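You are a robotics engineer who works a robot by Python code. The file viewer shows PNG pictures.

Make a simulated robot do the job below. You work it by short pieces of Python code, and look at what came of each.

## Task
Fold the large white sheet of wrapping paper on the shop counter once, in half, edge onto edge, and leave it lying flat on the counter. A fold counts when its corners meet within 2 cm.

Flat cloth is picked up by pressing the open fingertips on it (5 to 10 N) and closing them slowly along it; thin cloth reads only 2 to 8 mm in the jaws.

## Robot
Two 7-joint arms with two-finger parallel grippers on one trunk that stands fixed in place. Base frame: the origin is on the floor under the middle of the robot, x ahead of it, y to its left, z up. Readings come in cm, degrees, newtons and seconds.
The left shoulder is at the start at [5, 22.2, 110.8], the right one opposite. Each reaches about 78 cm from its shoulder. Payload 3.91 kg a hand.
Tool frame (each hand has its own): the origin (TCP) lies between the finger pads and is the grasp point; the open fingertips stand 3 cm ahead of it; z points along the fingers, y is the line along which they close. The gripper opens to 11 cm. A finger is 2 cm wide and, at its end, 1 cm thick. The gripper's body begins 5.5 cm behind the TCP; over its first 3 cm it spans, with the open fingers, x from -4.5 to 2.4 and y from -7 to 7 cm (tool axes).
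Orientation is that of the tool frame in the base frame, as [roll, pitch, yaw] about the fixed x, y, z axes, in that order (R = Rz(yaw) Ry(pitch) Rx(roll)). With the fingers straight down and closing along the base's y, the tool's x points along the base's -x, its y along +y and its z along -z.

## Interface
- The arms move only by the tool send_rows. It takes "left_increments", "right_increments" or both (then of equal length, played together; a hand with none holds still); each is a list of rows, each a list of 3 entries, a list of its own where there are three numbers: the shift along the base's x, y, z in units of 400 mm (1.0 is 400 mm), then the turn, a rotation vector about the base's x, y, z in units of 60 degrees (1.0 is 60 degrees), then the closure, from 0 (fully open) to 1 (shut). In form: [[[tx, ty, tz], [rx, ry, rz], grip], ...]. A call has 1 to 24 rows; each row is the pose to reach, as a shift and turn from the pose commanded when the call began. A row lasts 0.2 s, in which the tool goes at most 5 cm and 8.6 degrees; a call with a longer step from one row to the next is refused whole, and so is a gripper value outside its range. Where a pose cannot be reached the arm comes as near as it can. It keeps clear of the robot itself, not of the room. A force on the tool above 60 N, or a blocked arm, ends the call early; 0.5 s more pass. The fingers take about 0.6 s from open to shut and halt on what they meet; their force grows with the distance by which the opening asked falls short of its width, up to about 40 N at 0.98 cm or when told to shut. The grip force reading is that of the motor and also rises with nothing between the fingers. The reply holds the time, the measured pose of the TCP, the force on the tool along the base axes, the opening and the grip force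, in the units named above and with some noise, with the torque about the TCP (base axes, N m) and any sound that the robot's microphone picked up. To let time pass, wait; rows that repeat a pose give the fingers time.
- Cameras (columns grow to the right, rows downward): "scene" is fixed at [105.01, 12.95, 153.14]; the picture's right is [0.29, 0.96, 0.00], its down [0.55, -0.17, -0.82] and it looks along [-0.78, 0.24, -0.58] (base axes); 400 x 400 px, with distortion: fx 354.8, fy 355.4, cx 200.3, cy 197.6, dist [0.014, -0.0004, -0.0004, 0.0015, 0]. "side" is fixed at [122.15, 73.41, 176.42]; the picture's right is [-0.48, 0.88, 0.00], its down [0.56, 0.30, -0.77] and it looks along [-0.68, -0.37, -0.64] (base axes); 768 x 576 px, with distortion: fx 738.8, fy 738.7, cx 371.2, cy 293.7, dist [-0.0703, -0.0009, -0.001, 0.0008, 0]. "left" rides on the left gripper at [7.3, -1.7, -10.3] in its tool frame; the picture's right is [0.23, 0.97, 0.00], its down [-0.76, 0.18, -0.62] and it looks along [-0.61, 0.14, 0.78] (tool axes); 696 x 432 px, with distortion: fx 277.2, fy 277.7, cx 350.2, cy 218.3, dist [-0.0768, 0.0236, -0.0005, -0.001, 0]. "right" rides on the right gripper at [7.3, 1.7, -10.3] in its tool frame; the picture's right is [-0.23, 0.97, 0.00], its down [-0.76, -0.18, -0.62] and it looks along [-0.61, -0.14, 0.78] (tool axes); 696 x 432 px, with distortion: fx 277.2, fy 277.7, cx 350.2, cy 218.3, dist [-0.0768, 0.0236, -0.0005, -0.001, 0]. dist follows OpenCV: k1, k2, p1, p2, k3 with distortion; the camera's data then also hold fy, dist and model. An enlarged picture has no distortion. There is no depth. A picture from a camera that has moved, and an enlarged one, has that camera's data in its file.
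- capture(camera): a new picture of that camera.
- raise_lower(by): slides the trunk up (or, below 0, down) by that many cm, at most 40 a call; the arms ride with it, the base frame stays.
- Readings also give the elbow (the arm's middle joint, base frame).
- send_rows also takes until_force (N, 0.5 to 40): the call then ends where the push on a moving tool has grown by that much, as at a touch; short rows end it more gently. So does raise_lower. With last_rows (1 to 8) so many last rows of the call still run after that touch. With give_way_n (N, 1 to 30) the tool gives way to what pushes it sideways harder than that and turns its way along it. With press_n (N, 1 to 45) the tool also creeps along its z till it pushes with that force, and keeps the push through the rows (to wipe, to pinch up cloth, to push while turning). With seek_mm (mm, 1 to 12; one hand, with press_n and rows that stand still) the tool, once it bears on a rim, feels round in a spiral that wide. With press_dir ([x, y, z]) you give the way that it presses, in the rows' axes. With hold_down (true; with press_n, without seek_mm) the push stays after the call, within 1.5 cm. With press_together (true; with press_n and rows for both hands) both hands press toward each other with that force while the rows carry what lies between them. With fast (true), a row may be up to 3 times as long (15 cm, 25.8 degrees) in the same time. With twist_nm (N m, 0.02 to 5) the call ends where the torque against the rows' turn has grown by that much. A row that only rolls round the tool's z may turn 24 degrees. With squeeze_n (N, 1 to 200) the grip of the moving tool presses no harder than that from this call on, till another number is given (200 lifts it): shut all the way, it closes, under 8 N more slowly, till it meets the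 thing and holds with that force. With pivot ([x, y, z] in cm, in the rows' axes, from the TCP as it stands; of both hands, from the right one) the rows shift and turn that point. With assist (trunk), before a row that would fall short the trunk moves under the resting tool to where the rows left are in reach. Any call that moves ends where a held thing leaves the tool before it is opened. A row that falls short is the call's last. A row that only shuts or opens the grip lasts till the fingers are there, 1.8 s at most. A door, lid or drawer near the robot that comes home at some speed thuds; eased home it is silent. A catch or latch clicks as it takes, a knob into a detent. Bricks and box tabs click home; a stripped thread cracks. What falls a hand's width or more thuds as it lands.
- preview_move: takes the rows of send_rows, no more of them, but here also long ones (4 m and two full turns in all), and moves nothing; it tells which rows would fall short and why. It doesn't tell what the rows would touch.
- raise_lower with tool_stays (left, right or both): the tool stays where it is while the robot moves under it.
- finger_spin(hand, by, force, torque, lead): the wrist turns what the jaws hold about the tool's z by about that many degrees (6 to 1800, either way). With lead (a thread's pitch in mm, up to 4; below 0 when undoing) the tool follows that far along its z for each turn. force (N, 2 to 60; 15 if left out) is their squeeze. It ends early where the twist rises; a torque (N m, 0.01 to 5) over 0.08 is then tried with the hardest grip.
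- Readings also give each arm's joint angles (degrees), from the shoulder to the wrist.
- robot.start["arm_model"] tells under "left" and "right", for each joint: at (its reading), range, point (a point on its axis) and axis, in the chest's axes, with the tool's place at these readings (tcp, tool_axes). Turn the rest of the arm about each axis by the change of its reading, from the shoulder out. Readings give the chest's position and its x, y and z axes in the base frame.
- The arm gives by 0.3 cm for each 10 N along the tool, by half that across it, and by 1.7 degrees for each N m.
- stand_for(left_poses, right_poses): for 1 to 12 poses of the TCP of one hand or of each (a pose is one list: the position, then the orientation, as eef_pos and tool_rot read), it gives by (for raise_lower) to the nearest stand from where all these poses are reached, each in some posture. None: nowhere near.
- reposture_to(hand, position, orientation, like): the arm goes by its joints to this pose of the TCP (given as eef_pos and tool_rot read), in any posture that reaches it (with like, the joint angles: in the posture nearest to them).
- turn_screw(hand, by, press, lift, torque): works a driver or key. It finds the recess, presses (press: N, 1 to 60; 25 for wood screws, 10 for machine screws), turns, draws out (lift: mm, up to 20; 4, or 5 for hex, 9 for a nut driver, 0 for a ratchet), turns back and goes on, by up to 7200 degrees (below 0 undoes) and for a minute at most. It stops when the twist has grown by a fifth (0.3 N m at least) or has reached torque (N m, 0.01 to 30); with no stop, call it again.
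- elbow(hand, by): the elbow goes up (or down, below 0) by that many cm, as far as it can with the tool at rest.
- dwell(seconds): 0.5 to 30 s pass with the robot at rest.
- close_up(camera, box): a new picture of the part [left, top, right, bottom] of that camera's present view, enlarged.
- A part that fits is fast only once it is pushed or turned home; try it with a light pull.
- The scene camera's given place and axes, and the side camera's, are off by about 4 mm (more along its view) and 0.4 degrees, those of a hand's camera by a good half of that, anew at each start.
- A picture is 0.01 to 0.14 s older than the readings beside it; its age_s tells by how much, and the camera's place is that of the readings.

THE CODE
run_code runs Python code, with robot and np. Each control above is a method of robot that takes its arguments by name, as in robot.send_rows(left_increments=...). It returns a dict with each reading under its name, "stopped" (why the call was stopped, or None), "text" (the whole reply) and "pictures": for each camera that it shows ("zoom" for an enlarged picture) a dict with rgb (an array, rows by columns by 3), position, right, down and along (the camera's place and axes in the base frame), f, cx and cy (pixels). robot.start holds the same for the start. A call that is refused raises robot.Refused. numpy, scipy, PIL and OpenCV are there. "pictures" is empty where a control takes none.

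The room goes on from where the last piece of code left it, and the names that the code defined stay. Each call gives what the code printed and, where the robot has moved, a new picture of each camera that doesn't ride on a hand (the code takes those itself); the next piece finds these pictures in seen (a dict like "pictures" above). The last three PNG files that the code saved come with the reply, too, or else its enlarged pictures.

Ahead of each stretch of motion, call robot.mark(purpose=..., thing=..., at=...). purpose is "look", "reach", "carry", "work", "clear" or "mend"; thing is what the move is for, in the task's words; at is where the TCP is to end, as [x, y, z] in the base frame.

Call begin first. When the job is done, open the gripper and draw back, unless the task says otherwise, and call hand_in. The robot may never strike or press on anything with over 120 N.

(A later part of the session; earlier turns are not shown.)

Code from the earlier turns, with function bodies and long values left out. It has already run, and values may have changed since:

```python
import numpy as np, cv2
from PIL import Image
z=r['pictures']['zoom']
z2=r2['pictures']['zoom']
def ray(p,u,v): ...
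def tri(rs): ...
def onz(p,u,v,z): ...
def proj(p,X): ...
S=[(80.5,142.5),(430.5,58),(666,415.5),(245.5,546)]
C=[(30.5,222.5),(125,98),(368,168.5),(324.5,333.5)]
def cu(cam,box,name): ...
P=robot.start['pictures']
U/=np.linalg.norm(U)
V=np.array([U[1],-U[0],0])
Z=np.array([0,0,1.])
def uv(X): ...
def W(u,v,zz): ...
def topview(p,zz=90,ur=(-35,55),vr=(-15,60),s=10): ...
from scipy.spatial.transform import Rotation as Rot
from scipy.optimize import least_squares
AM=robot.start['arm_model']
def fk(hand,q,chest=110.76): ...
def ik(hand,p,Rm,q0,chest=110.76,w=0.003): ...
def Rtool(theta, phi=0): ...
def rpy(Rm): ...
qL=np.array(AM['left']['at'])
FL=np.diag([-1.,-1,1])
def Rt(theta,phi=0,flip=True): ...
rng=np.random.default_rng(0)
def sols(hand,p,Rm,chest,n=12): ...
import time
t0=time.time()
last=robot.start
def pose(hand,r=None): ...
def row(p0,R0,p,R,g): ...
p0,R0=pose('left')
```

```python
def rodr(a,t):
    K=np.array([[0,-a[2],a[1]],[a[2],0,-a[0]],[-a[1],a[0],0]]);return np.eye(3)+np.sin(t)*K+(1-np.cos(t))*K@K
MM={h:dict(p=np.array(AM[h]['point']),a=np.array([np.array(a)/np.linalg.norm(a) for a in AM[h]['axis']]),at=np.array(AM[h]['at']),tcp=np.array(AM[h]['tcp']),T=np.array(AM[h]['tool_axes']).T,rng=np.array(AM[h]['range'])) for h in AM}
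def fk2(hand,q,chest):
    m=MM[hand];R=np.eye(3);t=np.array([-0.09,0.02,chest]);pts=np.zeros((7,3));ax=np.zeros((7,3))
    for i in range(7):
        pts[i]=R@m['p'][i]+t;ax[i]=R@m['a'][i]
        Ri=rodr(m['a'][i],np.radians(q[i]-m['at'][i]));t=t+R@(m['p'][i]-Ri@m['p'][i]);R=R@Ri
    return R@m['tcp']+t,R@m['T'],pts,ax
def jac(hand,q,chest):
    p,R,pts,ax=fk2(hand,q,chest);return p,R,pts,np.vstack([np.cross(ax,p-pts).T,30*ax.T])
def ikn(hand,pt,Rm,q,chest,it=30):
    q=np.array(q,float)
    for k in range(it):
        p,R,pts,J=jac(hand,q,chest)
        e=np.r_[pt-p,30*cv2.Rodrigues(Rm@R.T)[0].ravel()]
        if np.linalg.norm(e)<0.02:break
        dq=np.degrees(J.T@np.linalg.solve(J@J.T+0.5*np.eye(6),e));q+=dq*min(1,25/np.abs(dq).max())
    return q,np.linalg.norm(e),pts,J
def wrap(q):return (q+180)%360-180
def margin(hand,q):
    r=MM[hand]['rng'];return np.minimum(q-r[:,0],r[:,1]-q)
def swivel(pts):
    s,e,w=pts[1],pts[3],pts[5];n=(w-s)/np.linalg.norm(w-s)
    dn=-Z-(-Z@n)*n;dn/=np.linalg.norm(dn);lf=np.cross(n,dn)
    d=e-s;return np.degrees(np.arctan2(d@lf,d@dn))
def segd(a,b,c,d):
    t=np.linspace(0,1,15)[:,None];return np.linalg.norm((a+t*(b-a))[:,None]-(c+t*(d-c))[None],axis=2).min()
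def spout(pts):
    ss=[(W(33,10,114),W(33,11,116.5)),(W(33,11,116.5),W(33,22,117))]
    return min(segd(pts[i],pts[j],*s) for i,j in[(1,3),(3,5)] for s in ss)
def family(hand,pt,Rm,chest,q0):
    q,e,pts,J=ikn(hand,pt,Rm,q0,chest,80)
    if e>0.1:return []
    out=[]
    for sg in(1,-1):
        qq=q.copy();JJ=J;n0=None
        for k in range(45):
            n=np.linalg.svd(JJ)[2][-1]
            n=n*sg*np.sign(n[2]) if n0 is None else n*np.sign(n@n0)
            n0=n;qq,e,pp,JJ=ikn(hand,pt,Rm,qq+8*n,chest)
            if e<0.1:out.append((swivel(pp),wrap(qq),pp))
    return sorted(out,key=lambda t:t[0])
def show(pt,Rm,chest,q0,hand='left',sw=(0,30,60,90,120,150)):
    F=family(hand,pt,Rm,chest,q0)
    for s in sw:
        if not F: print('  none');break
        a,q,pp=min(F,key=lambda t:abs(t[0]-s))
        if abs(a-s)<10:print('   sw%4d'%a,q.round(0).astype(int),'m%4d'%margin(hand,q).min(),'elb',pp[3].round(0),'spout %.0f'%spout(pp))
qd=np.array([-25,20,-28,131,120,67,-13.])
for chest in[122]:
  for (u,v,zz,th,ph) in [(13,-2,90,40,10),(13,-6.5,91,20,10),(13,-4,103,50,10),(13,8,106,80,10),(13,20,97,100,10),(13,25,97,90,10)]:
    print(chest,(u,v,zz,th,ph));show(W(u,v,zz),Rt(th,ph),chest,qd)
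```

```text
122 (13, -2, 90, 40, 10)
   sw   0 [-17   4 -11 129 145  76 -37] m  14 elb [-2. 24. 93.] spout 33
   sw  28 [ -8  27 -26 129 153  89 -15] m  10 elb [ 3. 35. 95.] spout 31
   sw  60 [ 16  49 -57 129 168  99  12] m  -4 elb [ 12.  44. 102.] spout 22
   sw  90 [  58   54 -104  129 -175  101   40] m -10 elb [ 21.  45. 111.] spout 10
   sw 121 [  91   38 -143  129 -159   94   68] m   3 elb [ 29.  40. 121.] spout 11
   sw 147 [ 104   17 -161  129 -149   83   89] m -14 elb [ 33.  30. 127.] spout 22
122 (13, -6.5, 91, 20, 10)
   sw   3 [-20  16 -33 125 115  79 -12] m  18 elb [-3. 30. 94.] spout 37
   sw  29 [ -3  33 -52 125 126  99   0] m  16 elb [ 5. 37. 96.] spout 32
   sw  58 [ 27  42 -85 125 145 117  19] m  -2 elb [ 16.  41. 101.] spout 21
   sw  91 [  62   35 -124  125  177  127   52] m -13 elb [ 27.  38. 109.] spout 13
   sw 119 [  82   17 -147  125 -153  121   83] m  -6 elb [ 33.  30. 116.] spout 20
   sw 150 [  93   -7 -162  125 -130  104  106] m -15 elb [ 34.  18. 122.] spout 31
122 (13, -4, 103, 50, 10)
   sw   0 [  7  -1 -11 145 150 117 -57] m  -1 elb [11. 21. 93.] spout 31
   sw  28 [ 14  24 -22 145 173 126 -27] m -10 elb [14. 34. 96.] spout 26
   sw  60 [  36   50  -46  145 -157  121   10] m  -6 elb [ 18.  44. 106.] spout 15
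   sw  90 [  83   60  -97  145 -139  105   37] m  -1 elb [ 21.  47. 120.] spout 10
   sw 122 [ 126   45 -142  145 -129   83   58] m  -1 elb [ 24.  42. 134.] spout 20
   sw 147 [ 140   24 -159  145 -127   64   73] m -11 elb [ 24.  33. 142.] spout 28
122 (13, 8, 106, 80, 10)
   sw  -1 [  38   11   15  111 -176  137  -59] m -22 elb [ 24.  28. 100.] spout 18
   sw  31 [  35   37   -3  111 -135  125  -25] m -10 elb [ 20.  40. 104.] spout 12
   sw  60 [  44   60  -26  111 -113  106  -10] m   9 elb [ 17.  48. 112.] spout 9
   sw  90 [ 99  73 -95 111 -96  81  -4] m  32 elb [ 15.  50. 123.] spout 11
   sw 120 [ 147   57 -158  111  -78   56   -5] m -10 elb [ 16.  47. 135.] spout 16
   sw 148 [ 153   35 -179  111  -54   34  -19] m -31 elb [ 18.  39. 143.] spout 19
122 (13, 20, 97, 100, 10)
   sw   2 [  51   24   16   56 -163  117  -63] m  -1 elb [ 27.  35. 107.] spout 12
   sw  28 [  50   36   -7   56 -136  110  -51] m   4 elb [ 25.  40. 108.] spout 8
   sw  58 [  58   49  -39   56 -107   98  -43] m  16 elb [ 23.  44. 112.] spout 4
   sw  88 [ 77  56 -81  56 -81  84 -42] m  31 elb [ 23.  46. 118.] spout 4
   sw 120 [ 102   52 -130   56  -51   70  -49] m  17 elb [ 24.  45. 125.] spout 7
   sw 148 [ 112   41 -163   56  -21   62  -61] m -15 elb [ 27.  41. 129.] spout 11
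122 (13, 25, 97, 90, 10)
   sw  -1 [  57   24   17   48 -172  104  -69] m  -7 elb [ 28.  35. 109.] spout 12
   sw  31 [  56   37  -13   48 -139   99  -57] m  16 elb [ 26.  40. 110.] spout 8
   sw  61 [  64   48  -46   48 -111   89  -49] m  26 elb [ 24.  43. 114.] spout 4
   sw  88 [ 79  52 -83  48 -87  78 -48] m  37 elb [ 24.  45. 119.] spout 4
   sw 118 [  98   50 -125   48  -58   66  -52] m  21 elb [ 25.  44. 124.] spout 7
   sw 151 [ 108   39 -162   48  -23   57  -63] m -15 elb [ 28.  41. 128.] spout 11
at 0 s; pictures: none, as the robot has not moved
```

```python
qu=np.array([-40,135,40,135,-100,80,30.])
def best(pt,Rm,chest,q0,hand='left',lo=95,hi=179):
    F=[f for f in family(hand,pt,Rm,chest,q0) if lo<f[0]<hi]
    o=[]
    for a,q,pp in F:
        q2=wrap(q+np.array([180,0,180,0,0,0,0]));q2[1]=180-q[1]
        o.append((margin(hand,q).min(),a,q,pp))
    return max(o,key=lambda t:t[0]) if o else None
for u in[13,5,0]:
  for chest in[95,103,110.76]:
    s=''
    for th in[25,35,45]:
      for ph in[-15,0,15]:
        b=best(W(u,-6.2,90+3*np.sin(np.radians(th))),Rt(th,ph),chest,qu)
        s+=' %d/%d:%s'%(th,ph,'--' if b is None else '%d(sw%d)'%(b[0],b[1]))
    print(u,chest,s)
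```

```text
13 95  25/-15:-8(sw127) 25/0:-2(sw126) 25/15:-10(sw104) 35/-15:-3(sw124) 35/0:2(sw122) 35/15:-7(sw98) 45/-15:1(sw121) 45/0:5(sw114) 45/15:-3(sw100)
13 103  25/-15:-9(sw119) 25/0:-6(sw118) 25/15:-10(sw109) 35/-15:-4(sw117) 35/0:0(sw116) 35/15:-10(sw102) 45/-15:1(sw115) 45/0:0(sw109) 45/15:-8(sw97)
13 110.76  25/-15:-13(sw116) 25/0:-11(sw120) 25/15:-8(sw125) 35/-15:-9(sw115) 35/0:-4(sw119) 35/15:-5(sw118) 45/-15:-3(sw118) 45/0:0(sw117) 45/15:-6(sw110)
5 95  25/-15:-15(sw119) 25/0:-9(sw118) 25/15:-1(sw112) 35/-15:-11(sw116) 35/0:-4(sw114) 35/15:4(sw108) 45/-15:-7(sw113) 45/0:0(sw111) 45/15:8(sw108)
5 103  25/-15:-15(sw111) 25/0:-10(sw111) 25/15:-5(sw115) 35/-15:-11(sw109) 35/0:-6(sw108) 35/15:0(sw111) 45/-15:-7(sw106) 45/0:-1(sw110) 45/15:5(sw112)
5 110.76  25/-15:-19(sw113) 25/0:-15(sw113) 25/15:-12(sw117) 35/-15:-14(sw111) 35/0:-11(sw115) 35/15:-7(sw119) 45/-15:-12(sw114) 45/0:-6(sw113) 45/15:-2(sw116)
0 95  25/-15:-19(sw110) 25/0:-13(sw109) 25/15:-5(sw107) 35/-15:-16(sw106) 35/0:-10(sw105) 35/15:-2(sw103) 45/-15:-14(sw103) 45/0:-7(sw101) 45/15:0(sw104)
0 103  25/-15:-19(sw102) 25/0:-15(sw106) 25/15:-9(sw110) 35/-15:-16(sw99) 35/0:-11(sw103) 35/15:-6(sw111) 45/-15:-14(sw101) 45/0:-7(sw105) 45/15:-2(sw113)
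0 110.76  25/-15:-23(sw109) 25/0:-19(sw109) 25/15:-15(sw113) 35/-15:-19(sw107) 35/0:-15(sw111) 35/15:-10(sw115) 45/-15:-17(sw109) 45/0:-12(sw113) 45/15:-6(sw117)
at 0 s; pictures: none, as the robot has not moved
```

```python
def Rdrag(th,yaw=0):
    t=np.radians(th);zt=np.cos(t)*V-np.sin(t)*Z
    return Rot.from_euler('z',yaw,degrees=True).as_matrix()@np.c_[np.cross(U,zt),U,zt]
for th in[70,80]:
  for (u,v) in[(13,6.5),(6,0)]:
    R=Rdrag(th);print(th,u,v);show(W(u,v,90.3)-3*R[:,2],R,110.76,qL,sw=(60,90,110,130,150))
print(swivel(fk2('left',qL,110.76)[2]))
R=Rdrag(75);p0,R0=pose('left')
print(robot.preview_move(left_increments=[row(p0,R0,W(13,6.5,91.5)-3*R[:,2],R,0),row(p0,R0,W(6,0,90.3)-3*R[:,2],Rdrag(75,-3),0)])['text'])
```

```text
70 13 6.5
   sw  60 [-135  126  146  119 -127  116  -93] m -68 elb [19. 46. 99.] spout 15
   sw  89 [ -90  113   90  119 -110   94  -81] m -24 elb [ 18.  49. 111.] spout 9
   sw 111 [-52 120  45 119 -99  76 -76] m  13 elb [ 19.  47. 120.] spout 10
   sw 128 [-38 132  25 119 -92  61 -75] m  14 elb [ 19.  44. 126.] spout 13
   sw 148 [-32 149   9 119 -80  43 -76] m  -2 elb [ 20.  37. 132.] spout 18
70 6 0
   sw  60 [-123  139  130  117 -127  121  -79] m -56 elb [25. 41. 99.] spout 18
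   sw  90 [ -89  130   89  117 -108   98  -66] m -22 elb [ 26.  44. 111.] spout 8
   sw 109 [-66 134  62 117 -98  82 -62] m   0 elb [ 25.  42. 119.] spout 9
   sw 131 [-48 146  38 117 -87  63 -61] m   0 elb [ 25.  38. 127.] spout 17
   sw 146 [-40 157  26 117 -78  50 -63] m -10 elb [ 24.  33. 131.] spout 23
80 13 6.5
   sw  57 [-134  127  149  112 -118  117  -96] m -67 elb [19. 46. 99.] spout 14
   sw  90 [-86 113  87 112 -98  91 -88] m -19 elb [ 18.  49. 112.] spout 8
   sw 109 [-53 119  47 112 -88  75 -87] m  12 elb [ 18.  48. 119.] spout 9
   sw 125 [-39 130  26 112 -78  62 -89] m  17 elb [ 19.  45. 125.] spout 12
   sw 149 [-32 149   7 112 -59  43 -98] m  -1 elb [ 20.  38. 131.] spout 17
80 6 0
   sw  61 [-120  136  131  112 -116  117  -80] m -54 elb [ 25.  42. 100.] spout 16
   sw  91 [-86 128  88 112 -97  93 -73] m -20 elb [ 25.  44. 112.] spout 7
   sw 109 [-64 132  60 112 -87  78 -72] m   1 elb [ 25.  43. 119.] spout 9
   sw 131 [-47 144  36 112 -74  60 -75] m   2 elb [ 24.  39. 127.] spout 16
   sw 150 [-38 158  20 112 -59  45 -83] m -10 elb [ 24.  33. 131.] spout 23
95.7727037219375
every row is in reach
at 0 s; pictures: scene, side
```

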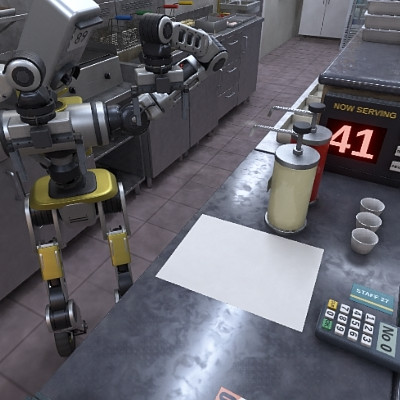

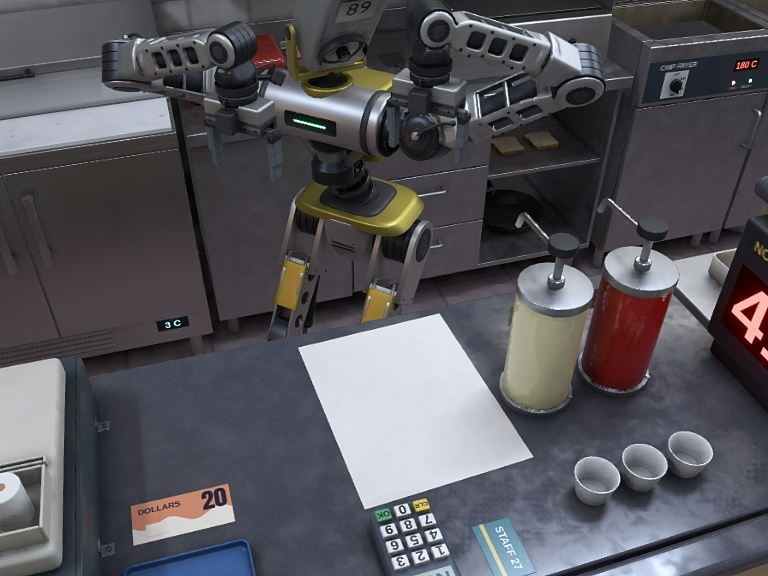

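```python
from scipy.spatial.transform import Slerp
from scipy.interpolate import CubicSpline
CMD={h:pose(h) for h in('left','right')};GR={'left':0.,'right':0.}
def path_rows(hand,way,n=None,step=3.8,astep=7.0,ease=True,grip=None):
    p0,R0=CMD[hand]
    ps=np.array([p0]+[w[0] for w in way]);Rs=[R0]+[w[1] for w in way]
    gs=[GR[hand]]+[w[2] if len(w)>2 else GR[hand] for w in way]
    d=[max(np.linalg.norm(ps[i+1]-ps[i])/step,np.linalg.norm(Rot.from_matrix(Rs[i+1]@Rs[i].T).as_rotvec(degrees=True))/astep,1e-3) for i in range(len(way))]
    s=np.r_[0,np.cumsum(d)]
    if n is None:n=int(np.ceil(s[-1]*(1.25 if ease else 1)))+(1 if ease else 0)
    t=np.linspace(0,1,n+1)[1:]
    if ease:t=t-0.5*np.sin(2*np.pi*t)/(2*np.pi)*0.7
    t=np.clip(t*s[-1],0,s[-1])
    cs=CubicSpline(s,ps,bc_type='natural');sl=Slerp(s,Rot.from_matrix(np.array(Rs)))
    return [row(p0,R0,cs(x),sl(x).as_matrix(),np.interp(x,s,gs)) for x in t]
def rep(r,hands=('left',)):
    global last;last=r
    print('t',r.get('clock'),'stopped',r['stopped'])
    ch=r['chest position'][2] if 'chest position' in r else None
    for h in hands:
        p,R=pose(h,r);q=np.array(r[h+'_joint angles'])
        print(h,'tcp',uv(p).round(2),'tip',uv(p+3*R[:,2]).round(2),'rot',r[h+'_tool_rot'],'F',r[h+'_ft_force'],'w',r[h+'_gripper_width'],'gf',r[h+'_gripper_force'])
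        print('  q',q,'elbow',r[h+'_elbow'],'chest',ch,'spout %.1f'%spout(fk2(h,q,ch)[2]) if h=='left' and ch else '')
def go(hand,way,n=None,sync=False,kw={},**k):
    rows=path_rows(hand,way,n,**k)
    r=robot.send_rows(**{hand+'_increments':rows},**kw)
    CMD[hand]=pose(hand,r) if (r['stopped'] or sync) else (np.array(way[-1][0]),way[-1][1]);GR[hand]=rows[-1][2]
    rep(r,(hand,));return r
def cap(c,name=None):
    p=robot.capture(camera=c)['pictures'][c]
    if name:Image.fromarray(p['rgb']).save(name)
    return p
Rd=Rdrag(78)
tgt=W(14.5,6.8,91.5)-3*Rd[:,2]
print(robot.preview_move(left_increments=path_rows('left',[(tgt,Rd,0)],12))['text'])
robot.mark(purpose='reach',thing='sheet of wrapping paper',at=tgt.round(1).tolist())
r=go('left',[(tgt,Rd,0)],12);print(r['text'])
pl=cap('left','l.png')
```

```text
every row is in reach
t 2.9 stopped None
left tcp [14.47  6.18 94.38] tip [14.48  6.8  91.45] rot [179.8, 12.1, -132.0] F [0.1, -0.8, -0.5] w 11.01 gf 0.0
  q [-31.9 132.2  17.9 114.4 -77.   58.4 -89.2] elbow [17.68, 43.65, 127.16] chest 110.76 spout 13.1
clock: 2.9
left_eef_pos: [41.5, 33.72, 94.38]
left_tool_rot: [179.8, 12.1, -132.0]
left_ft_force: [0.1, -0.8, -0.5]
left_ft_torque: [0.0, -0.06, -0.01]
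left_gripper_width: 11.01
left_gripper_force: 0.0
left_joint angles: [-31.9, 132.2, 17.9, 114.4, -77.0, 58.4, -89.2]
left_elbow: [17.68, 43.65, 127.16]
right_eef_pos: [34.16, 1.65, 115.41]
right_tool_rot: [179.9, 0.1, -179.9]
right_ft_force: [-0.9, -0.5, -0.5]
right_ft_torque: [0.01, 0.01, -0.03]
right_gripper_width: 11.0
right_gripper_force: 0.0
right_joint angles: [118.1, 10.0, -76.6, 89.5, -61.3, 106.7, -92.9]
right_elbow: [30.73, -25.54, 125.11]
left joints allow a turn about the tool's z of: [80.0, -260.0]
trunk travel left (down, up): [-35.0, 13.2]
chest position: [-0.1, 0.01, 110.76]
chest axes: [[1.0, 0.0, 0.0001], [0.0, 1.0, 0.0002], [-0.0001, -0.0002, 1.0]]
at 3 s; pictures: scene, side, l.png
```

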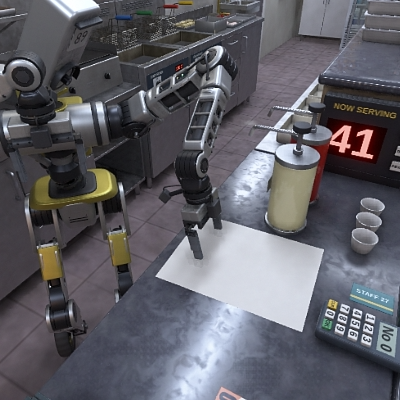

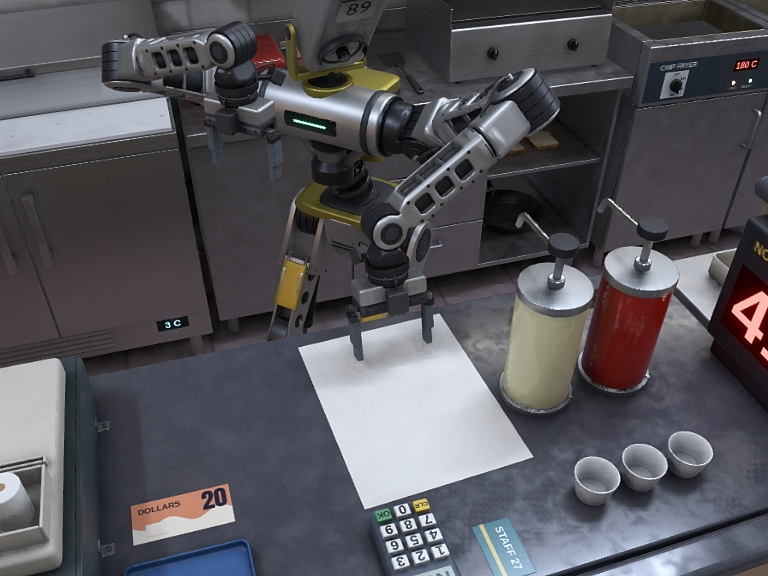

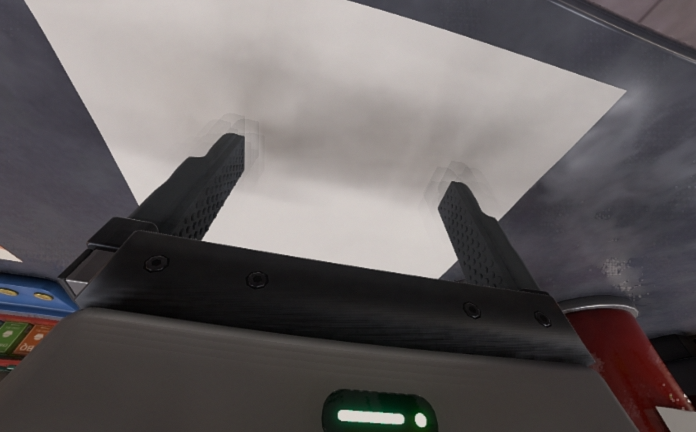

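```python
print('B',uv(onz(pl,627,91,90)).round(2),'edge',uv(onz(pl,552,0,90)).round(2),uv(onz(pl,695,60,90)).round(2),'near edge',uv(onz(pl,350,0,90)).round(2),'AD',uv(onz(pl,27,0,90)).round(2))
p,R=CMD['left']
robot.mark(purpose='reach',thing='sheet of wrapping paper',at=(p-1.3*Z).round(1).tolist())
r=go('left',[(p-2.0*Z,R,0)],8,ease=False,sync=True,kw=dict(until_force=3))
print(r['left_ft_torque'])
```

```text
B [26.06 -0.38 90.  ] edge [20.12 -2.35 90.  ] [27.45 -2.04 90.  ] near edge [12.77 -0.45 90.  ] AD [ 0.16  2.49 90.  ]
t 4.9 stopped stopped in row 7 (left hand): the force on the tool changed by as much as was asked; the commanded pose now lies on the row's line, as far along as the tool got
left tcp [14.39  6.25 93.17] tip [14.4   6.88 90.24] rot [179.9, 12.1, -132.0] F [-0.5, 0.2, 1.1] w 11.01 gf 0.0
  q [-33.7 132.3  17.5 114.6 -78.5  56.6 -88.1] elbow [18.0, 43.51, 126.98] chest 110.76 spout 12.7
[-0.06, -0.04, -0.03]
at 5 s; pictures: scene, side
```

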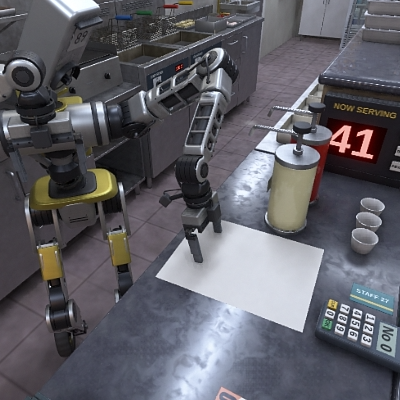

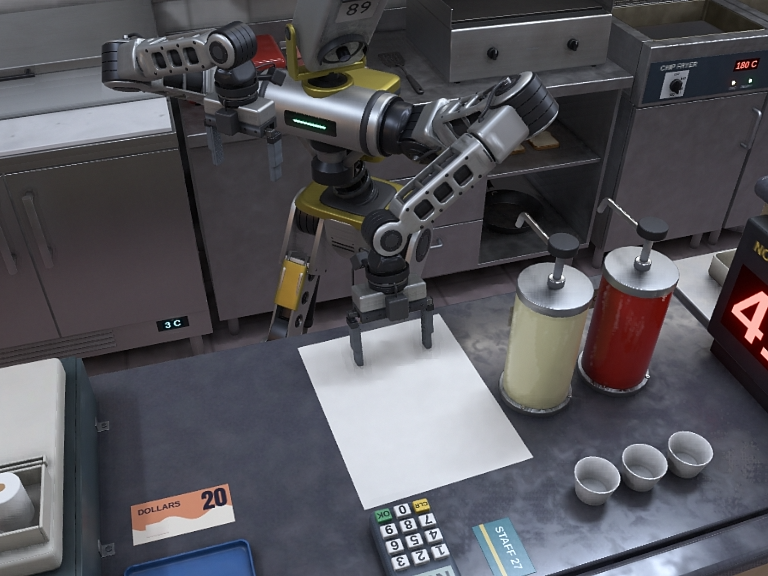

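```python
p,R=CMD['left']
Rz=Rot.from_euler('z',-3,degrees=True).as_matrix()
tgt=p-6*U-6.1*V
robot.mark(purpose='work',thing='sheet of wrapping paper',at=tgt.round(1).tolist())
rows=path_rows('left',[(tgt,Rz@R,0)],12)
rows=[[[0,0,0],[0,0,0],0.0]]*2+rows
print(robot.preview_move(left_increments=rows)['text'])
r=robot.send_rows(left_increments=rows,press_n=5,press_dir=[0,0,-1]);rep(r);CMD['left']=pose('left',r)
pl=cap('left','l.png')
zs=cu('side',[230,290,530,520],'a.png');zn=cu('scene',[110,180,310,360],'b.png')
```

```text
every row is in reach
t 8.2 stopped None
left tcp [ 8.61  0.19 93.15] tip [ 8.57  0.83 90.22] rot [180.0, 12.2, -135.0] F [0.8, -0.1, 5.1] w 11.01 gf 0.0
  q [-40.  144.3  27.  116.7 -75.8  54.1 -77.5] elbow [22.15, 39.01, 128.69] chest 110.76 spout 17.4
at 8 s; pictures: scene, side, l.png, a.png, b.png
```

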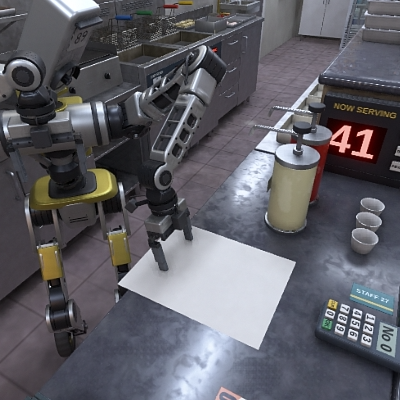

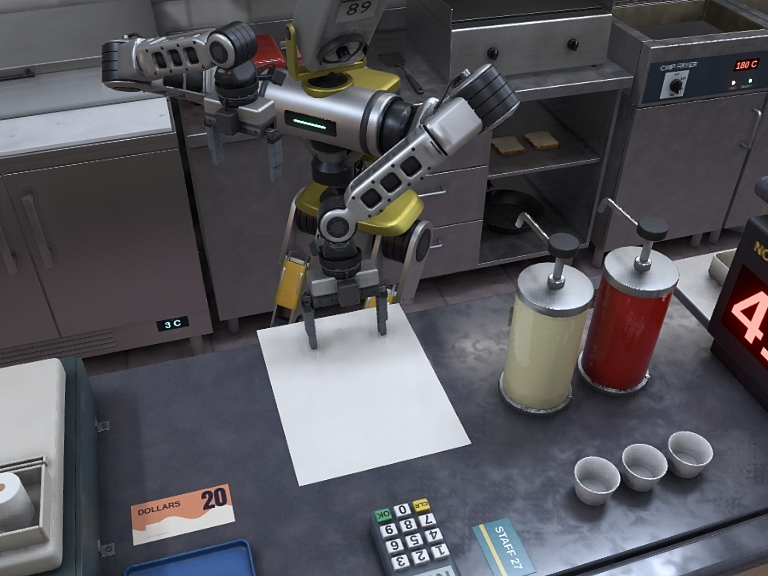

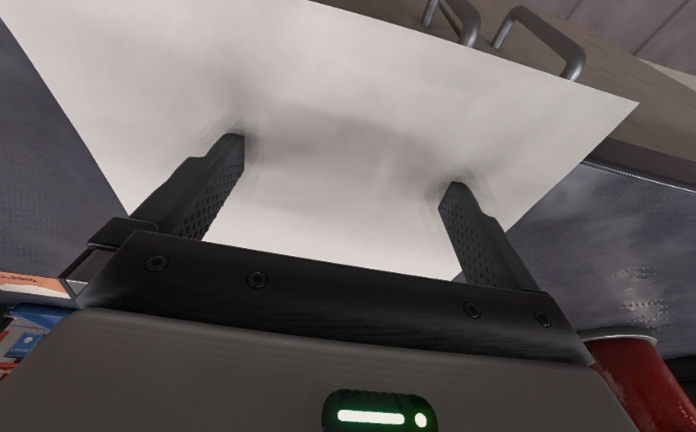

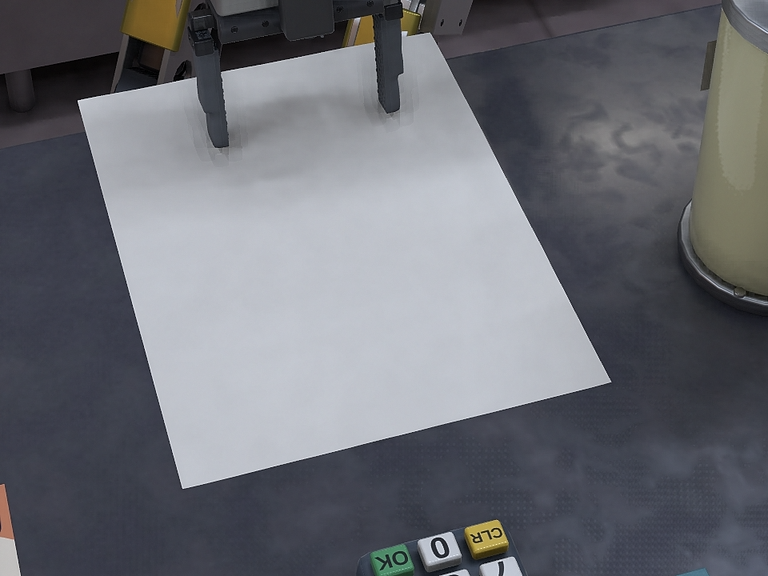

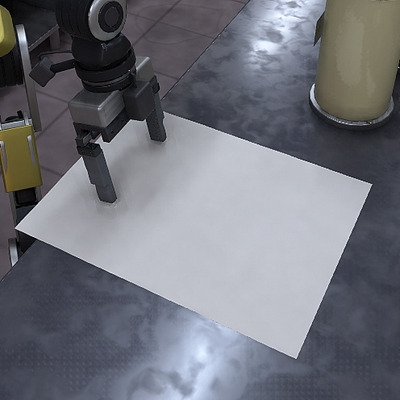

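```python
true0=np.array([W(0.08,-0.42,90.03),W(26.08,-0.38,90.03),W(26.05,33.6,90.03),W(0.05,33.58,90.03)])
def adj(p,x):
    Rm=Rot.from_rotvec(x[:3],degrees=True).as_matrix();q=dict(p)
    for k in('right','down','along'):q[k]=Rm@np.array(p[k])
    q['position']=np.array(p['position'])+x[3:];return q
CAL={}
for nm,pp,px in[('side',z,S),('scene',z2,C)]:
    s=least_squares(lambda x:np.r_[((proj(adj(pp,x),true0)-np.array(px))/0.8).ravel(),x[:3]/0.4,x[3:]/0.45],np.zeros(6))
    CAL[nm]=s.x;print(nm,s.x.round(2),s.fun[:8].round(1))
def cu(cam,box,name=None):
    p=robot.close_up(camera=cam,box=box)['pictures']['zoom']
    if name:Image.fromarray(p['rgb']).save(name)
    return adj(p,CAL[cam]) if cam in CAL else p
zs=adj(zs,CAL['side']);zn=adj(zn,CAL['scene'])
for nm,a,b in[('A',(77.5,100.5),(14.5,229)),('C',(611,381.5),(372,184)),('D',(183,489),(296,358.5))]:
    X,e=tri([ray(zs,*a),ray(zn,*b)]);print(nm,uv(X).round(2),np.round(e,2),uv(onz(zs,*a,90.03)).round(2),uv(onz(zn,*b,90.03)).round(2))
X,e=tri([ray(zs,429.5,33),ray(pl,639.5,103)]);print('B',uv(X).round(2),e,uv(onz(zs,429.5,33,90.03)).round(2),uv(onz(pl,639.5,103,90.03)).round(2))
a=cu('scene',[105,255,155,305],'a.png');b=cu('left',[520,70,660,190],'b.png');c=cu('side',[240,300,340,375],'c.png')
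```

```text
side [-0.28  0.15 -0.17 -0.42 -0.18 -0.34] [ 0.4  0.1 -0.3 -0.2 -0.3  0.3  0.2 -0.2]
scene [-0.01 -0.14  0.05  0.07 -0.19 -0.16] [ 0.1  0.4 -0.1 -0.2  0.4  0.  -0.4 -0.1]
A [-5.6  -7.09 89.95] [0.03 0.03] [-5.59 -7.04 90.03] [-5.67 -7.02 90.03]
C [18.63 28.17 90.02] [0. 0.] [18.63 28.17 90.03] [18.62 28.17 90.03]
D [-7.29 26.79 89.92] [0.03 0.03] [-7.32 26.9  90.03] [-7.32 26.78 90.03]
B [20.32 -5.74 89.73] [np.float64(0.04722116502359998), np.float64(0.04722116502358906)] [20.23 -5.46 90.03] [19.93 -5.82 90.03]
at 8 s; pictures: a.png, b.png, c.png
```

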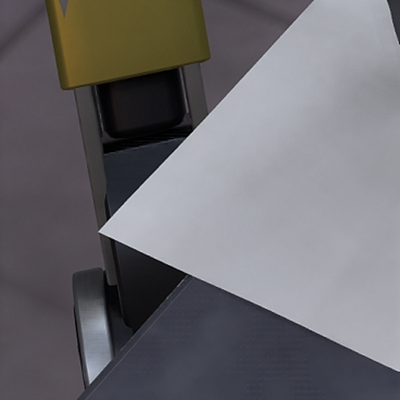

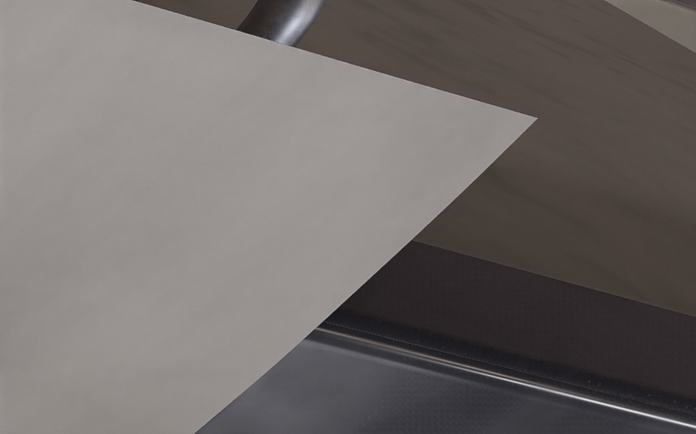

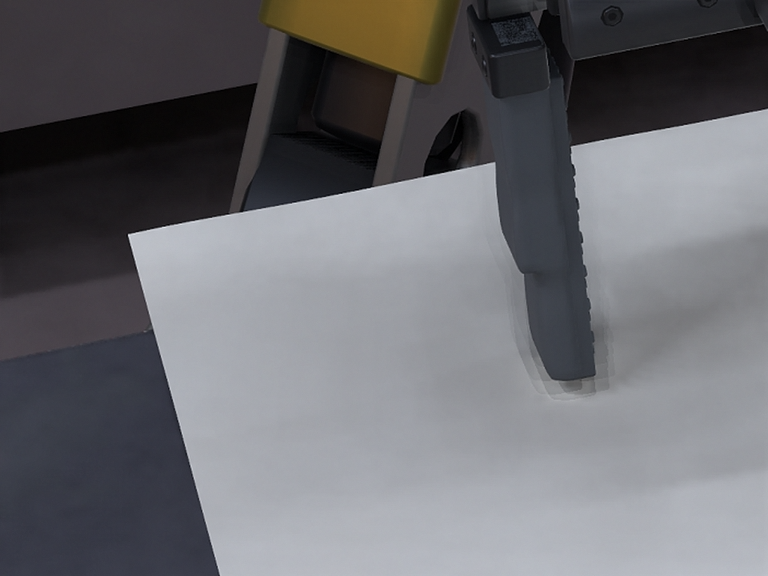

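```python
# re-base the working frame on the sheet as it now lies
SP=[(W(33,10,114),W(33,11,116.5)),(W(33,11,116.5),W(33,22,117)),(W(47,10.7,114),W(47,11.7,116.5)),(W(47,11.7,116.5),W(46.5,23,117))]
MAYO=W(33,22.2,90)
def spout(pts):return min(segd(pts[i],pts[j],*s) for i,j in[(1,3),(3,5)] for s in SP)
cA,cB,cC,cD=W(-5.6,-7.09,90),W(20.32,-5.74,90),W(18.63,28.17,90),W(-7.32,26.85,90)
U=(cB-cA+cC-cD);U/=np.linalg.norm(U);V=np.array([U[1],-U[0],0]);O=cA.copy();O[2]=0
print(U,V,O,[uv(c).round(2) for c in(cA,cB,cC,cD)],uv(MAYO).round(1))
print('counter edge',uv(onz(a,190,275,90)).round(2),uv(onz(a,83,399,90)).round(2),uv(onz(b,318,324,90)).round(2),uv(onz(b,695,418,90)).round(2),uv(onz(c,150,331,90)).round(2),uv(onz(c,0,361,90)).round(2))
def Rr(al,th=0,flip=False):
    a_,t=np.radians([al,th]);x=-np.cos(a_)*U+np.sin(a_)*Z
    R=np.c_[x,np.cross(V,x),V]
    R=Rot.from_rotvec(np.cross(V,-Z)*t).as_matrix()@R
    return R@FL if flip else R
for flip in(False,True):
    q=np.array(last['right_joint angles']);p0,R0=CMD['right'];print('flip',flip)
    way=[(W(1.1,-6,89.5),Rr(0,0,flip))]
    rows=path_rows('right',[(w[0],w[1],0.6) for w in way],24,ease=False)
    for rw in rows:
        q,e,pts,J=ikn('right',p0+40*np.array(rw[0]),Rot.from_rotvec(np.array(rw[1])*60,degrees=True).as_matrix()@R0,q,110.76)
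    print(q.round(0),pts[3].round(0))
    more=[]
    for al in[0,30,60,90,120,150,185]:
        pt=W(13-11.9*np.cos(np.radians(al)),2.3,91.2+8*max(0,np.sin(np.radians(al))))
        q,e,pts,J=ikn('right',pt,Rr(al,0,flip),q,110.76);print(al,q.round(0),pts[3].round(0),margin('right',q).min().round(0))
        more.append(row(p0,R0,pt,Rr(al,0,flip),0.6))
    print(robot.preview_move(right_increments=rows[1::2]+more)['text'])
Rh=np.c_[-U,np.cross(-Z,-U),-Z]
for vv in(14,17,20):
    print('hold',vv);show(W(26.3,vv,93),Rh,110.76,np.array(last['left_joint angles']),sw=(110,130,145))
```

```text
[-0.70801021  0.7062022   0.        ] [0.7062022  0.70801021 0.        ] [47.55016488 10.43182426  0.        ] [array([ 0.,  0., 90.]), array([2.596e+01, 2.000e-02, 9.000e+01]), array([26.01, 33.97, 90.  ]), array([3.000e-02, 3.398e+01, 9.000e+01])] [40.1 27.3 90. ]
counter edge [4.00e-02 3.25e+00 9.00e+01] [-4.7  3.3 90. ] [25.76  3.07 90.  ] [32.69  3.09 90.  ] [-8.00e-02  3.34e+00  9.00e+01] [-3.42  3.32 90.  ]
flip False
[ 105.  -12. -157.  113. -205.   87. -110.] [ 33. -15. 117.]
0 [ 106.  -16. -152.   97. -201.   72. -107.] [ 33. -13. 117.] -37.0
30 [ 119.  -25. -154.  102. -192.   73. -128.] [ 29.  -9. 122.] -28.0
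60 [ 132.  -37. -152.  106. -180.   73. -150.] [ 23.  -4. 125.] -16.0
90 [ 147.  -50. -144.  105. -167.   69. -173.] [ 16.   1. 125.] -27.0
120 [ 162.  -60. -132.  101. -155.   65. -201.] [ 10.   4. 123.] -37.0
150 [ 172.  -68. -122.   94. -145.   62. -232.] [  7.   6. 120.] -60.0
185 [ 178.  -77. -117.   88. -140.   62. -267.] [  6.   7. 116.] -95.0
right hand would fall short: row 10, 11, 12, 13, 14, 15, 16, 17, 18, 19 (row 10: joint 5 at its end (1 is at the shoulder); short by 1.3 cm and 7.0 degrees; the last pose is in reach with the trunk moved by -5.0 cm; with assist the robot looks for a place from which the rows are in reach)
flip True
[  30.   26.  -69.  113. -218.   28.  -16.] [ 19. -34.  87.]
0 [  40.   14.  -70.   97. -212.   27.  -17.] [ 24. -27.  89.] -48.0
30 [  56.   15.  -83.  102. -208.   39.  -36.] [ 29. -28.  94.] -44.0
60 [  69.   10.  -95.  105. -204.   52.  -58.] [ 33. -25. 100.] -40.0
90 [  79.   -1. -104.  105. -199.   64.  -79.] [ 34. -20. 105.] -35.0
120 [  86.  -15. -112.  101. -194.   74. -100.] [ 33. -13. 108.] -30.0
150 [  91.  -27. -121.   94. -189.   79. -118.] [ 31.  -7. 110.] -25.0
185 [  95.  -39. -132.   88. -182.   80. -139.] [ 27.  -2. 111.] -18.0
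right hand would fall short: row 14, 15, 16, 17, 18, 19 (row 14: the arm would meet the robot's body; short by 4.2 cm and 32.0 degrees; another posture of the arm reaches the last pose; with assist the robot looks for a place from which the rows are in reach)
hold 14
   sw 109 [-36 110  28 108 -77  76 -18] m  29 elb [ 13.  50. 119.] spout 6
   sw 126 [-27 124   8 108 -65  62 -23] m  23 elb [ 14.  47. 125.] spout 8
   sw 146 [-26 139  -4 108 -48  49 -34] m   7 elb [ 16.  42. 130.] spout 10
hold 17
   sw 110 [-41 112  31 100 -76  76 -24] m  24 elb [ 14.  49. 119.] spout 4
   sw 127 [-31 124  11 100 -63  63 -29] m  23 elb [ 15.  47. 124.] spout 6
   sw 146 [-30 139  -3 100 -45  51 -39] m   8 elb [ 18.  42. 129.] spout 9
hold 20
   sw 111 [-47 114  35  92 -74  76 -29] m  19 elb [ 16.  49. 119.] spout 3
   sw 128 [-36 125  14  92 -61  64 -34] m  22 elb [ 17.  46. 124.] spout 5
   sw 142 [-34 135   2  92 -47  56 -41] m  11 elb [ 18.  43. 127.] spout 7
at 8 s; pictures: scene, side
```

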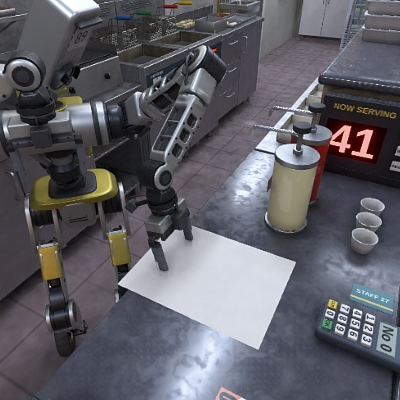

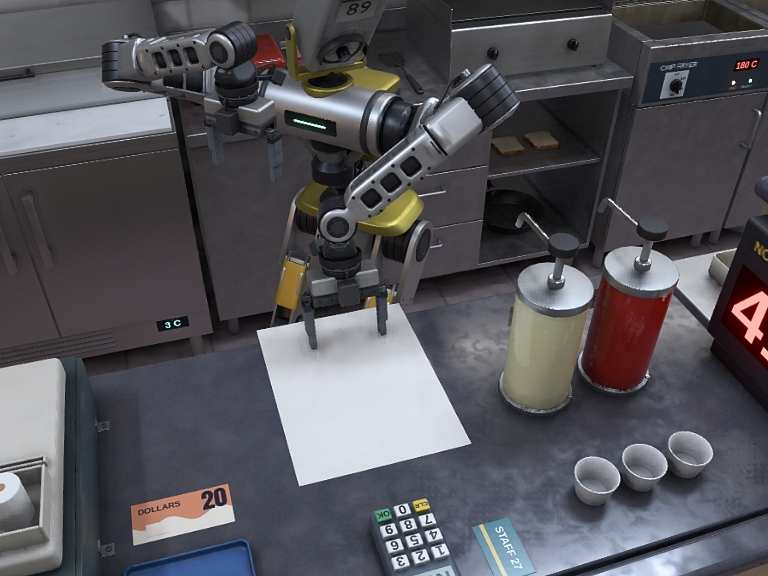

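```python
def show2(pt,Rm,chest,q0,hand,sw):
    F=family(hand,pt,Rm,chest,q0)
    for s in sw:
        if not F: print('  none');break
        a_,q,pp=min(F,key=lambda t:abs(t[0]-s))
        q2=q.copy();q2[4]+=180;q2[5]*=-1;q2[6]+=180;q2=wrap(q2)
        if abs(a_-s)<10:print('   sw%4d'%a_,q.round(0).astype(int),q2[4:].round(0).astype(int),'m%4d'%margin(hand,q)[:6].min(),'m2%4d'%margin(hand,q2)[:6].min(),'elb',pp[3].round(0),'spout %.0f'%spout(pp))
for chest in[110.76]:
  for al in[180,135,90,45,0]:
    pt=W(13-11.9*np.cos(np.radians(al)),2.3,91.2+8*max(0,np.sin(np.radians(al))))
    print(chest,al);show2(pt,Rr(al),chest,np.array([40,14,-70,97,-32,-27,0.]),'right',(0,-30,-60,-90))
qo=np.array([95,35,-100,60,-80,80,0.])
for nm,Rm in[('cam -U',Rh),('cam +U',Rh@FL)]:
  for (u,v) in[(-0.3,15),(13,7),(13,30)]:
    print(nm,u,v);show2(W(u,v,93),Rm,110.76,qo,'left',(60,90,120))
```

```text
110.76 180
   sw   1 [  7 -20 -69  88 -56 -31 141] [124  31 -39] m   2 m2   2 elb [  9. -10.  84.] spout 42
   sw -30 [ 29 -16 -86  88 -50 -49 162] [130  49 -18] m   7 m2   7 elb [ 19. -12.  86.] spout 42
   sw -62 [  51  -17 -103   88  -37  -65 -179] [143  65   1] m   5 m2   5 elb [ 26. -11.  93.] spout 42
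   sw -88 [  69  -23 -116   88  -25  -74 -162] [155  74  18] m   0 m2   0 elb [ 29.  -9. 100.] spout 42
110.76 135
   sw  -1 [ 10 -20 -65  98 -38 -37 168] [142  37 -12] m   2 m2   2 elb [ 11. -10.  84.] spout 40
   sw -30 [  32  -13  -79   98  -37  -51 -166] [143  51  14] m   9 m2   9 elb [ 20. -13.  87.] spout 40
   sw -62 [  56  -12  -95   98  -30  -64 -143] [150  64  37] m  10 m2  10 elb [ 28. -14.  94.] spout 40
   sw -87 [  74  -16 -107   98  -20  -73 -124] [160  73  56] m   7 m2   4 elb [ 32. -12. 103.] spout 40
110.76 90
   sw  -2 [  14  -16  -53  105  -16  -38 -165] [164  38  15] m   6 m2   0 elb [ 13. -12.  84.] spout 44
   sw -28 [  32   -6  -66  105  -23  -45 -135] [157  45  45] m  17 m2   7 elb [ 21. -17.  86.] spout 44
   sw -61 [  57    1  -86  105  -24  -56 -103] [156  56  77] m  23 m2   7 elb [ 30. -21.  95.] spout 44
   sw -85 [  76   -1 -101  105  -20  -63  -83] [160  63  97] m  22 m2   4 elb [ 34. -20. 103.] spout 44
110.76 45
   sw   0 [  14  -12  -40  104    7  -33 -141] [-173   33   39] m  11 m2  -8 elb [ 13. -15.  83.] spout 50
   sw -30 [ 31   4 -57 104 -12 -34 -97] [168  34  83] m  26 m2  -3 elb [ 21. -22.  86.] spout 50
   sw -57 [ 51  12 -78 104 -24 -41 -62] [156  41 118] m  34 m2   7 elb [ 28. -26.  93.] spout 50
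   sw -88 [  76   12 -102  104  -27  -51  -31] [153  51 149] m  34 m2  10 elb [ 33. -26. 103.] spout 50
110.76 0
   sw   0 [  12   -9  -35   97   25  -24 -113] [-155   24   67] m  14 m2   8 elb [ 13. -17.  82.] spout 55
   sw -29 [ 27   7 -55  97 -14 -21 -50] [166  21 130] m  30 m2  -1 elb [ 20. -24.  85.] spout 55
   sw -60 [ 48  16 -80  97 -37 -32  -3] [143  32 177] m  38 m2  21 elb [ 27. -28.  92.] spout 55
   sw -90 [  71   14 -107   97  -40  -46   25] [ 140   46 -155] m  37 m2  23 elb [ 32. -28. 101.] spout 55
cam -U -0.3 15
   sw  59 [  76   22  -56   57 -117  105  -18] [  63 -105  162] m   9 m2   9 elb [ 33.  32. 105.] spout 19
   sw  89 [ 91  26 -90  57 -90  91 -15] [ 90 -91 165] m  23 m2  23 elb [ 32.  34. 111.] spout 16
   sw 120 [ 106   22 -123   57  -62   77  -18] [118 -77 162] m  24 m2  24 elb [ 32.  32. 117.] spout 17
cam -U 13 7
   sw  57 [  56   45  -42  106 -109  117    2] [  71 -117 -178] m  -1 m2  -1 elb [ 24.  42. 100.] spout 16
   sw  90 [ 93  55 -92 106 -88  90   6] [  92  -90 -174] m  24 m2  24 elb [ 23.  46. 112.] spout 8
   sw 119 [ 126   46 -136  106  -70   67    1] [ 110  -67 -179] m  11 m2  11 elb [ 23.  43. 122.] spout 12
cam -U 13 30
   sw  57 [  83   31  -54   29 -121   99  -51] [ 59 -99 129] m  15 m2  15 elb [ 31.  36. 109.] spout 14
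   sw  88 [ 91  33 -89  29 -91  91 -49] [ 89 -91 131] m  23 m2  23 elb [ 31.  37. 111.] spout 12
   sw 120 [ 100   31 -124   29  -60   84  -51] [120 -84 129] m  22 m2  22 elb [ 31.  36. 114.] spout 13
cam +U -0.3 15
   sw  60 [  77   22  -57   57 -116  105  162] [  64 -105  -18] m   9 m2   9 elb [ 33.  32. 105.] spout 19
   sw  90 [ 92  26 -91  57 -89  91 165] [ 91 -91 -15] m  24 m2  24 elb [ 32.  34. 112.] spout 16
   sw 121 [ 106   22 -124   57  -62   77  162] [118 -77 -18] m  23 m2  23 elb [ 32.  32. 118.] spout 18
cam +U 13 7
   sw  57 [  56   45  -42  106 -109  117 -178] [  71 -117    2] m  -1 m2  -1 elb [ 24.  42. 100.] spout 16
   sw  90 [  93   55  -92  106  -88   90 -174] [ 92 -90   6] m  24 m2  24 elb [ 23.  46. 112.] spout 8
   sw 119 [ 126   46 -136  106  -70   67 -179] [110 -67   1] m  11 m2  11 elb [ 23.  43. 122.] spout 12
cam +U 13 30
   sw  57 [  83   31  -54   29 -121   99  129] [ 59 -99 -51] m  16 m2  16 elb [ 31.  36. 109.] spout 14
   sw  89 [ 91  33 -89  29 -91  91 131] [ 89 -91 -49] m  23 m2  23 elb [ 31.  37. 111.] spout 12
   sw 120 [ 100   31 -124   29  -60   84  129] [120 -84 -51] m  22 m2  22 elb [ 31.  36. 114.] spout 13
at 8 s; pictures: none, as the robot has not moved
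```

```python
def Rg(al,psi=20,tilt=0):
    # al: how far the corner B has been turned over (0..180); e = in-paper direction toward the held edge
    a_,ps,t=np.radians([al,psi,tilt]);e=np.cos(a_)*U+np.sin(a_)*Z
    zt=np.cos(ps)*V+np.sin(ps)*e;x=-(np.cos(ps)*e-np.sin(ps)*V);y=np.cross(zt,x)
    z2_=np.cos(t)*zt-np.sin(t)*y;return np.c_[x,np.cross(z2_,x),z2_]
print(Rg(0).round(2),Rg(180,20,8).round(2))
def tipto(tip,R):return tip-3*R[:,2]
for psi in(12,20,28):
    print('psi',psi)
    poses=[]
    for tip,al in[(W(23.5,-1,90),0),(W(24.8,5.2,93),0),(W(13,5.2,101),90),(W(1.2,5.2,91),180)]:
        R=Rg(al,psi,8*(al==180));show2(tipto(tip,R),R,110.76,np.array([40,14,-70,97,-32,-27,0.]),'right',(-30,-60))
        poses.append(list(tipto(tip,R))+list(rpy(R)))
    print(robot.stand_for(right_poses=poses)['text'])
s1=cu('side',[270,150,450,285],'a.png');s2=cu('scene',[10,140,130,260],'b.png')
```

```text
[[ 0.91  0.    0.42]
 [-0.42  0.    0.91]
 [-0.   -1.    0.  ]] [[-0.42  0.13  0.9 ]
 [ 0.91  0.06  0.42]
 [-0.    0.99 -0.14]]
psi 12
   sw -28 [ 24   0 -83 105 -42 -36 -28] [138  36 152] m  23 m2  23 elb [ 17. -20.  84.] spout 49
   sw -62 [  50   -2 -104  105  -42  -55    0] [ 138   55 -180] m  21 m2  21 elb [ 27. -19.  91.] spout 49
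   sw -29 [ 29 -11 -79  94 -34 -35 -33] [146  35 147] m  12 m2  12 elb [ 19. -15.  86.] spout 42
   sw -58 [ 50 -10 -95  94 -35 -47  -6] [145  47 174] m  13 m2  13 elb [ 27. -15.  92.] spout 42
   sw -29 [ 31  -4 -68 102 -44 -35  64] [ 136   35 -116] m  18 m2  18 elb [ 21. -18.  86.] spout 45
   sw -57 [ 52   1 -86 102 -44 -51  87] [136  51 -93] m  23 m2  23 elb [ 29. -21.  93.] spout 45
   sw -30 [ 30   3 -61 100 -24 -45 140] [156  45 -40] m  26 m2   7 elb [ 21. -22.  86.] spout 50
   sw -58 [ 50  10 -81 100 -24 -53 165] [156  53 -15] m  32 m2   7 elb [ 28. -25.  92.] spout 50
by: 0.0
psi 20
   sw -29 [ 25   3 -79 105 -27 -25 -40] [153  25 140] m  25 m2  11 elb [ 18. -22.  84.] spout 50
   sw -61 [  50    3 -100  105  -42  -41    0] [138  41 180] m  25 m2  25 elb [ 27. -22.  91.] spout 50
   sw -30 [ 31  -8 -76  94 -18 -25 -45] [162  25 135] m  14 m2   2 elb [ 20. -16.  86.] spout 43
   sw -57 [ 50  -6 -92  94 -32 -34  -9] [148  34 171] m  16 m2  16 elb [ 27. -17.  92.] spout 43
   sw -32 [ 32  -3 -71  97 -68 -32  87] [112  32 -93] m  19 m2  19 elb [ 21. -19.  86.] spout 45
   sw -62 [ 54   0 -91  97 -59 -52 102] [121  52 -78] m  22 m2  22 elb [ 29. -20.  93.] spout 45
   sw -30 [ 31   0 -64  98 -34 -54 148] [146  54 -32] m  22 m2  17 elb [ 21. -20.  86.] spout 48
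   sw -59 [ 52   5 -85  98 -26 -65 170] [154  65 -10] m  28 m2  10 elb [ 29. -23.  93.] spout 48
by: None
psi 28
   sw -29 [ 25   4 -74 104   2 -17 -67] [-178   17  113] m  26 m2 -13 elb [ 18. -22.  84.] spout 50
   sw -61 [ 50   6 -97 104 -41 -27   0] [139  27 180] m  28 m2  25 elb [ 27. -23.  91.] spout 50
   sw -30 [ 31  -7 -71  92  12 -18 -74] [-168   18  106] m  15 m2  -4 elb [ 21. -17.  86.] spout 44
   sw -62 [ 54  -4 -92  92 -32 -23  -5] [148  23 175] m  19 m2  15 elb [ 29. -18.  93.] spout 44
   sw -28 [ 29  -5 -70  90  84  31 -69] [-96 -31 111] m  17 m2  17 elb [ 20. -18.  85.] spout 46
   sw -57 [ 49  -2 -90  90 103  51 -67] [-77 -51 113] m  21 m2  21 elb [ 27. -19.  91.] spout 46
   sw -32 [ 33  -4 -68  94 -40 -64 155] [140  64 -25] m  18 m2  18 elb [ 22. -18.  87.] spout 45
   sw -62 [ 54   0 -89  94 -26 -76 174] [154  76  -6] m  23 m2  10 elb [ 29. -20.  93.] spout 45
by: None
at 8 s; pictures: scene, side, a.png, b.png
```

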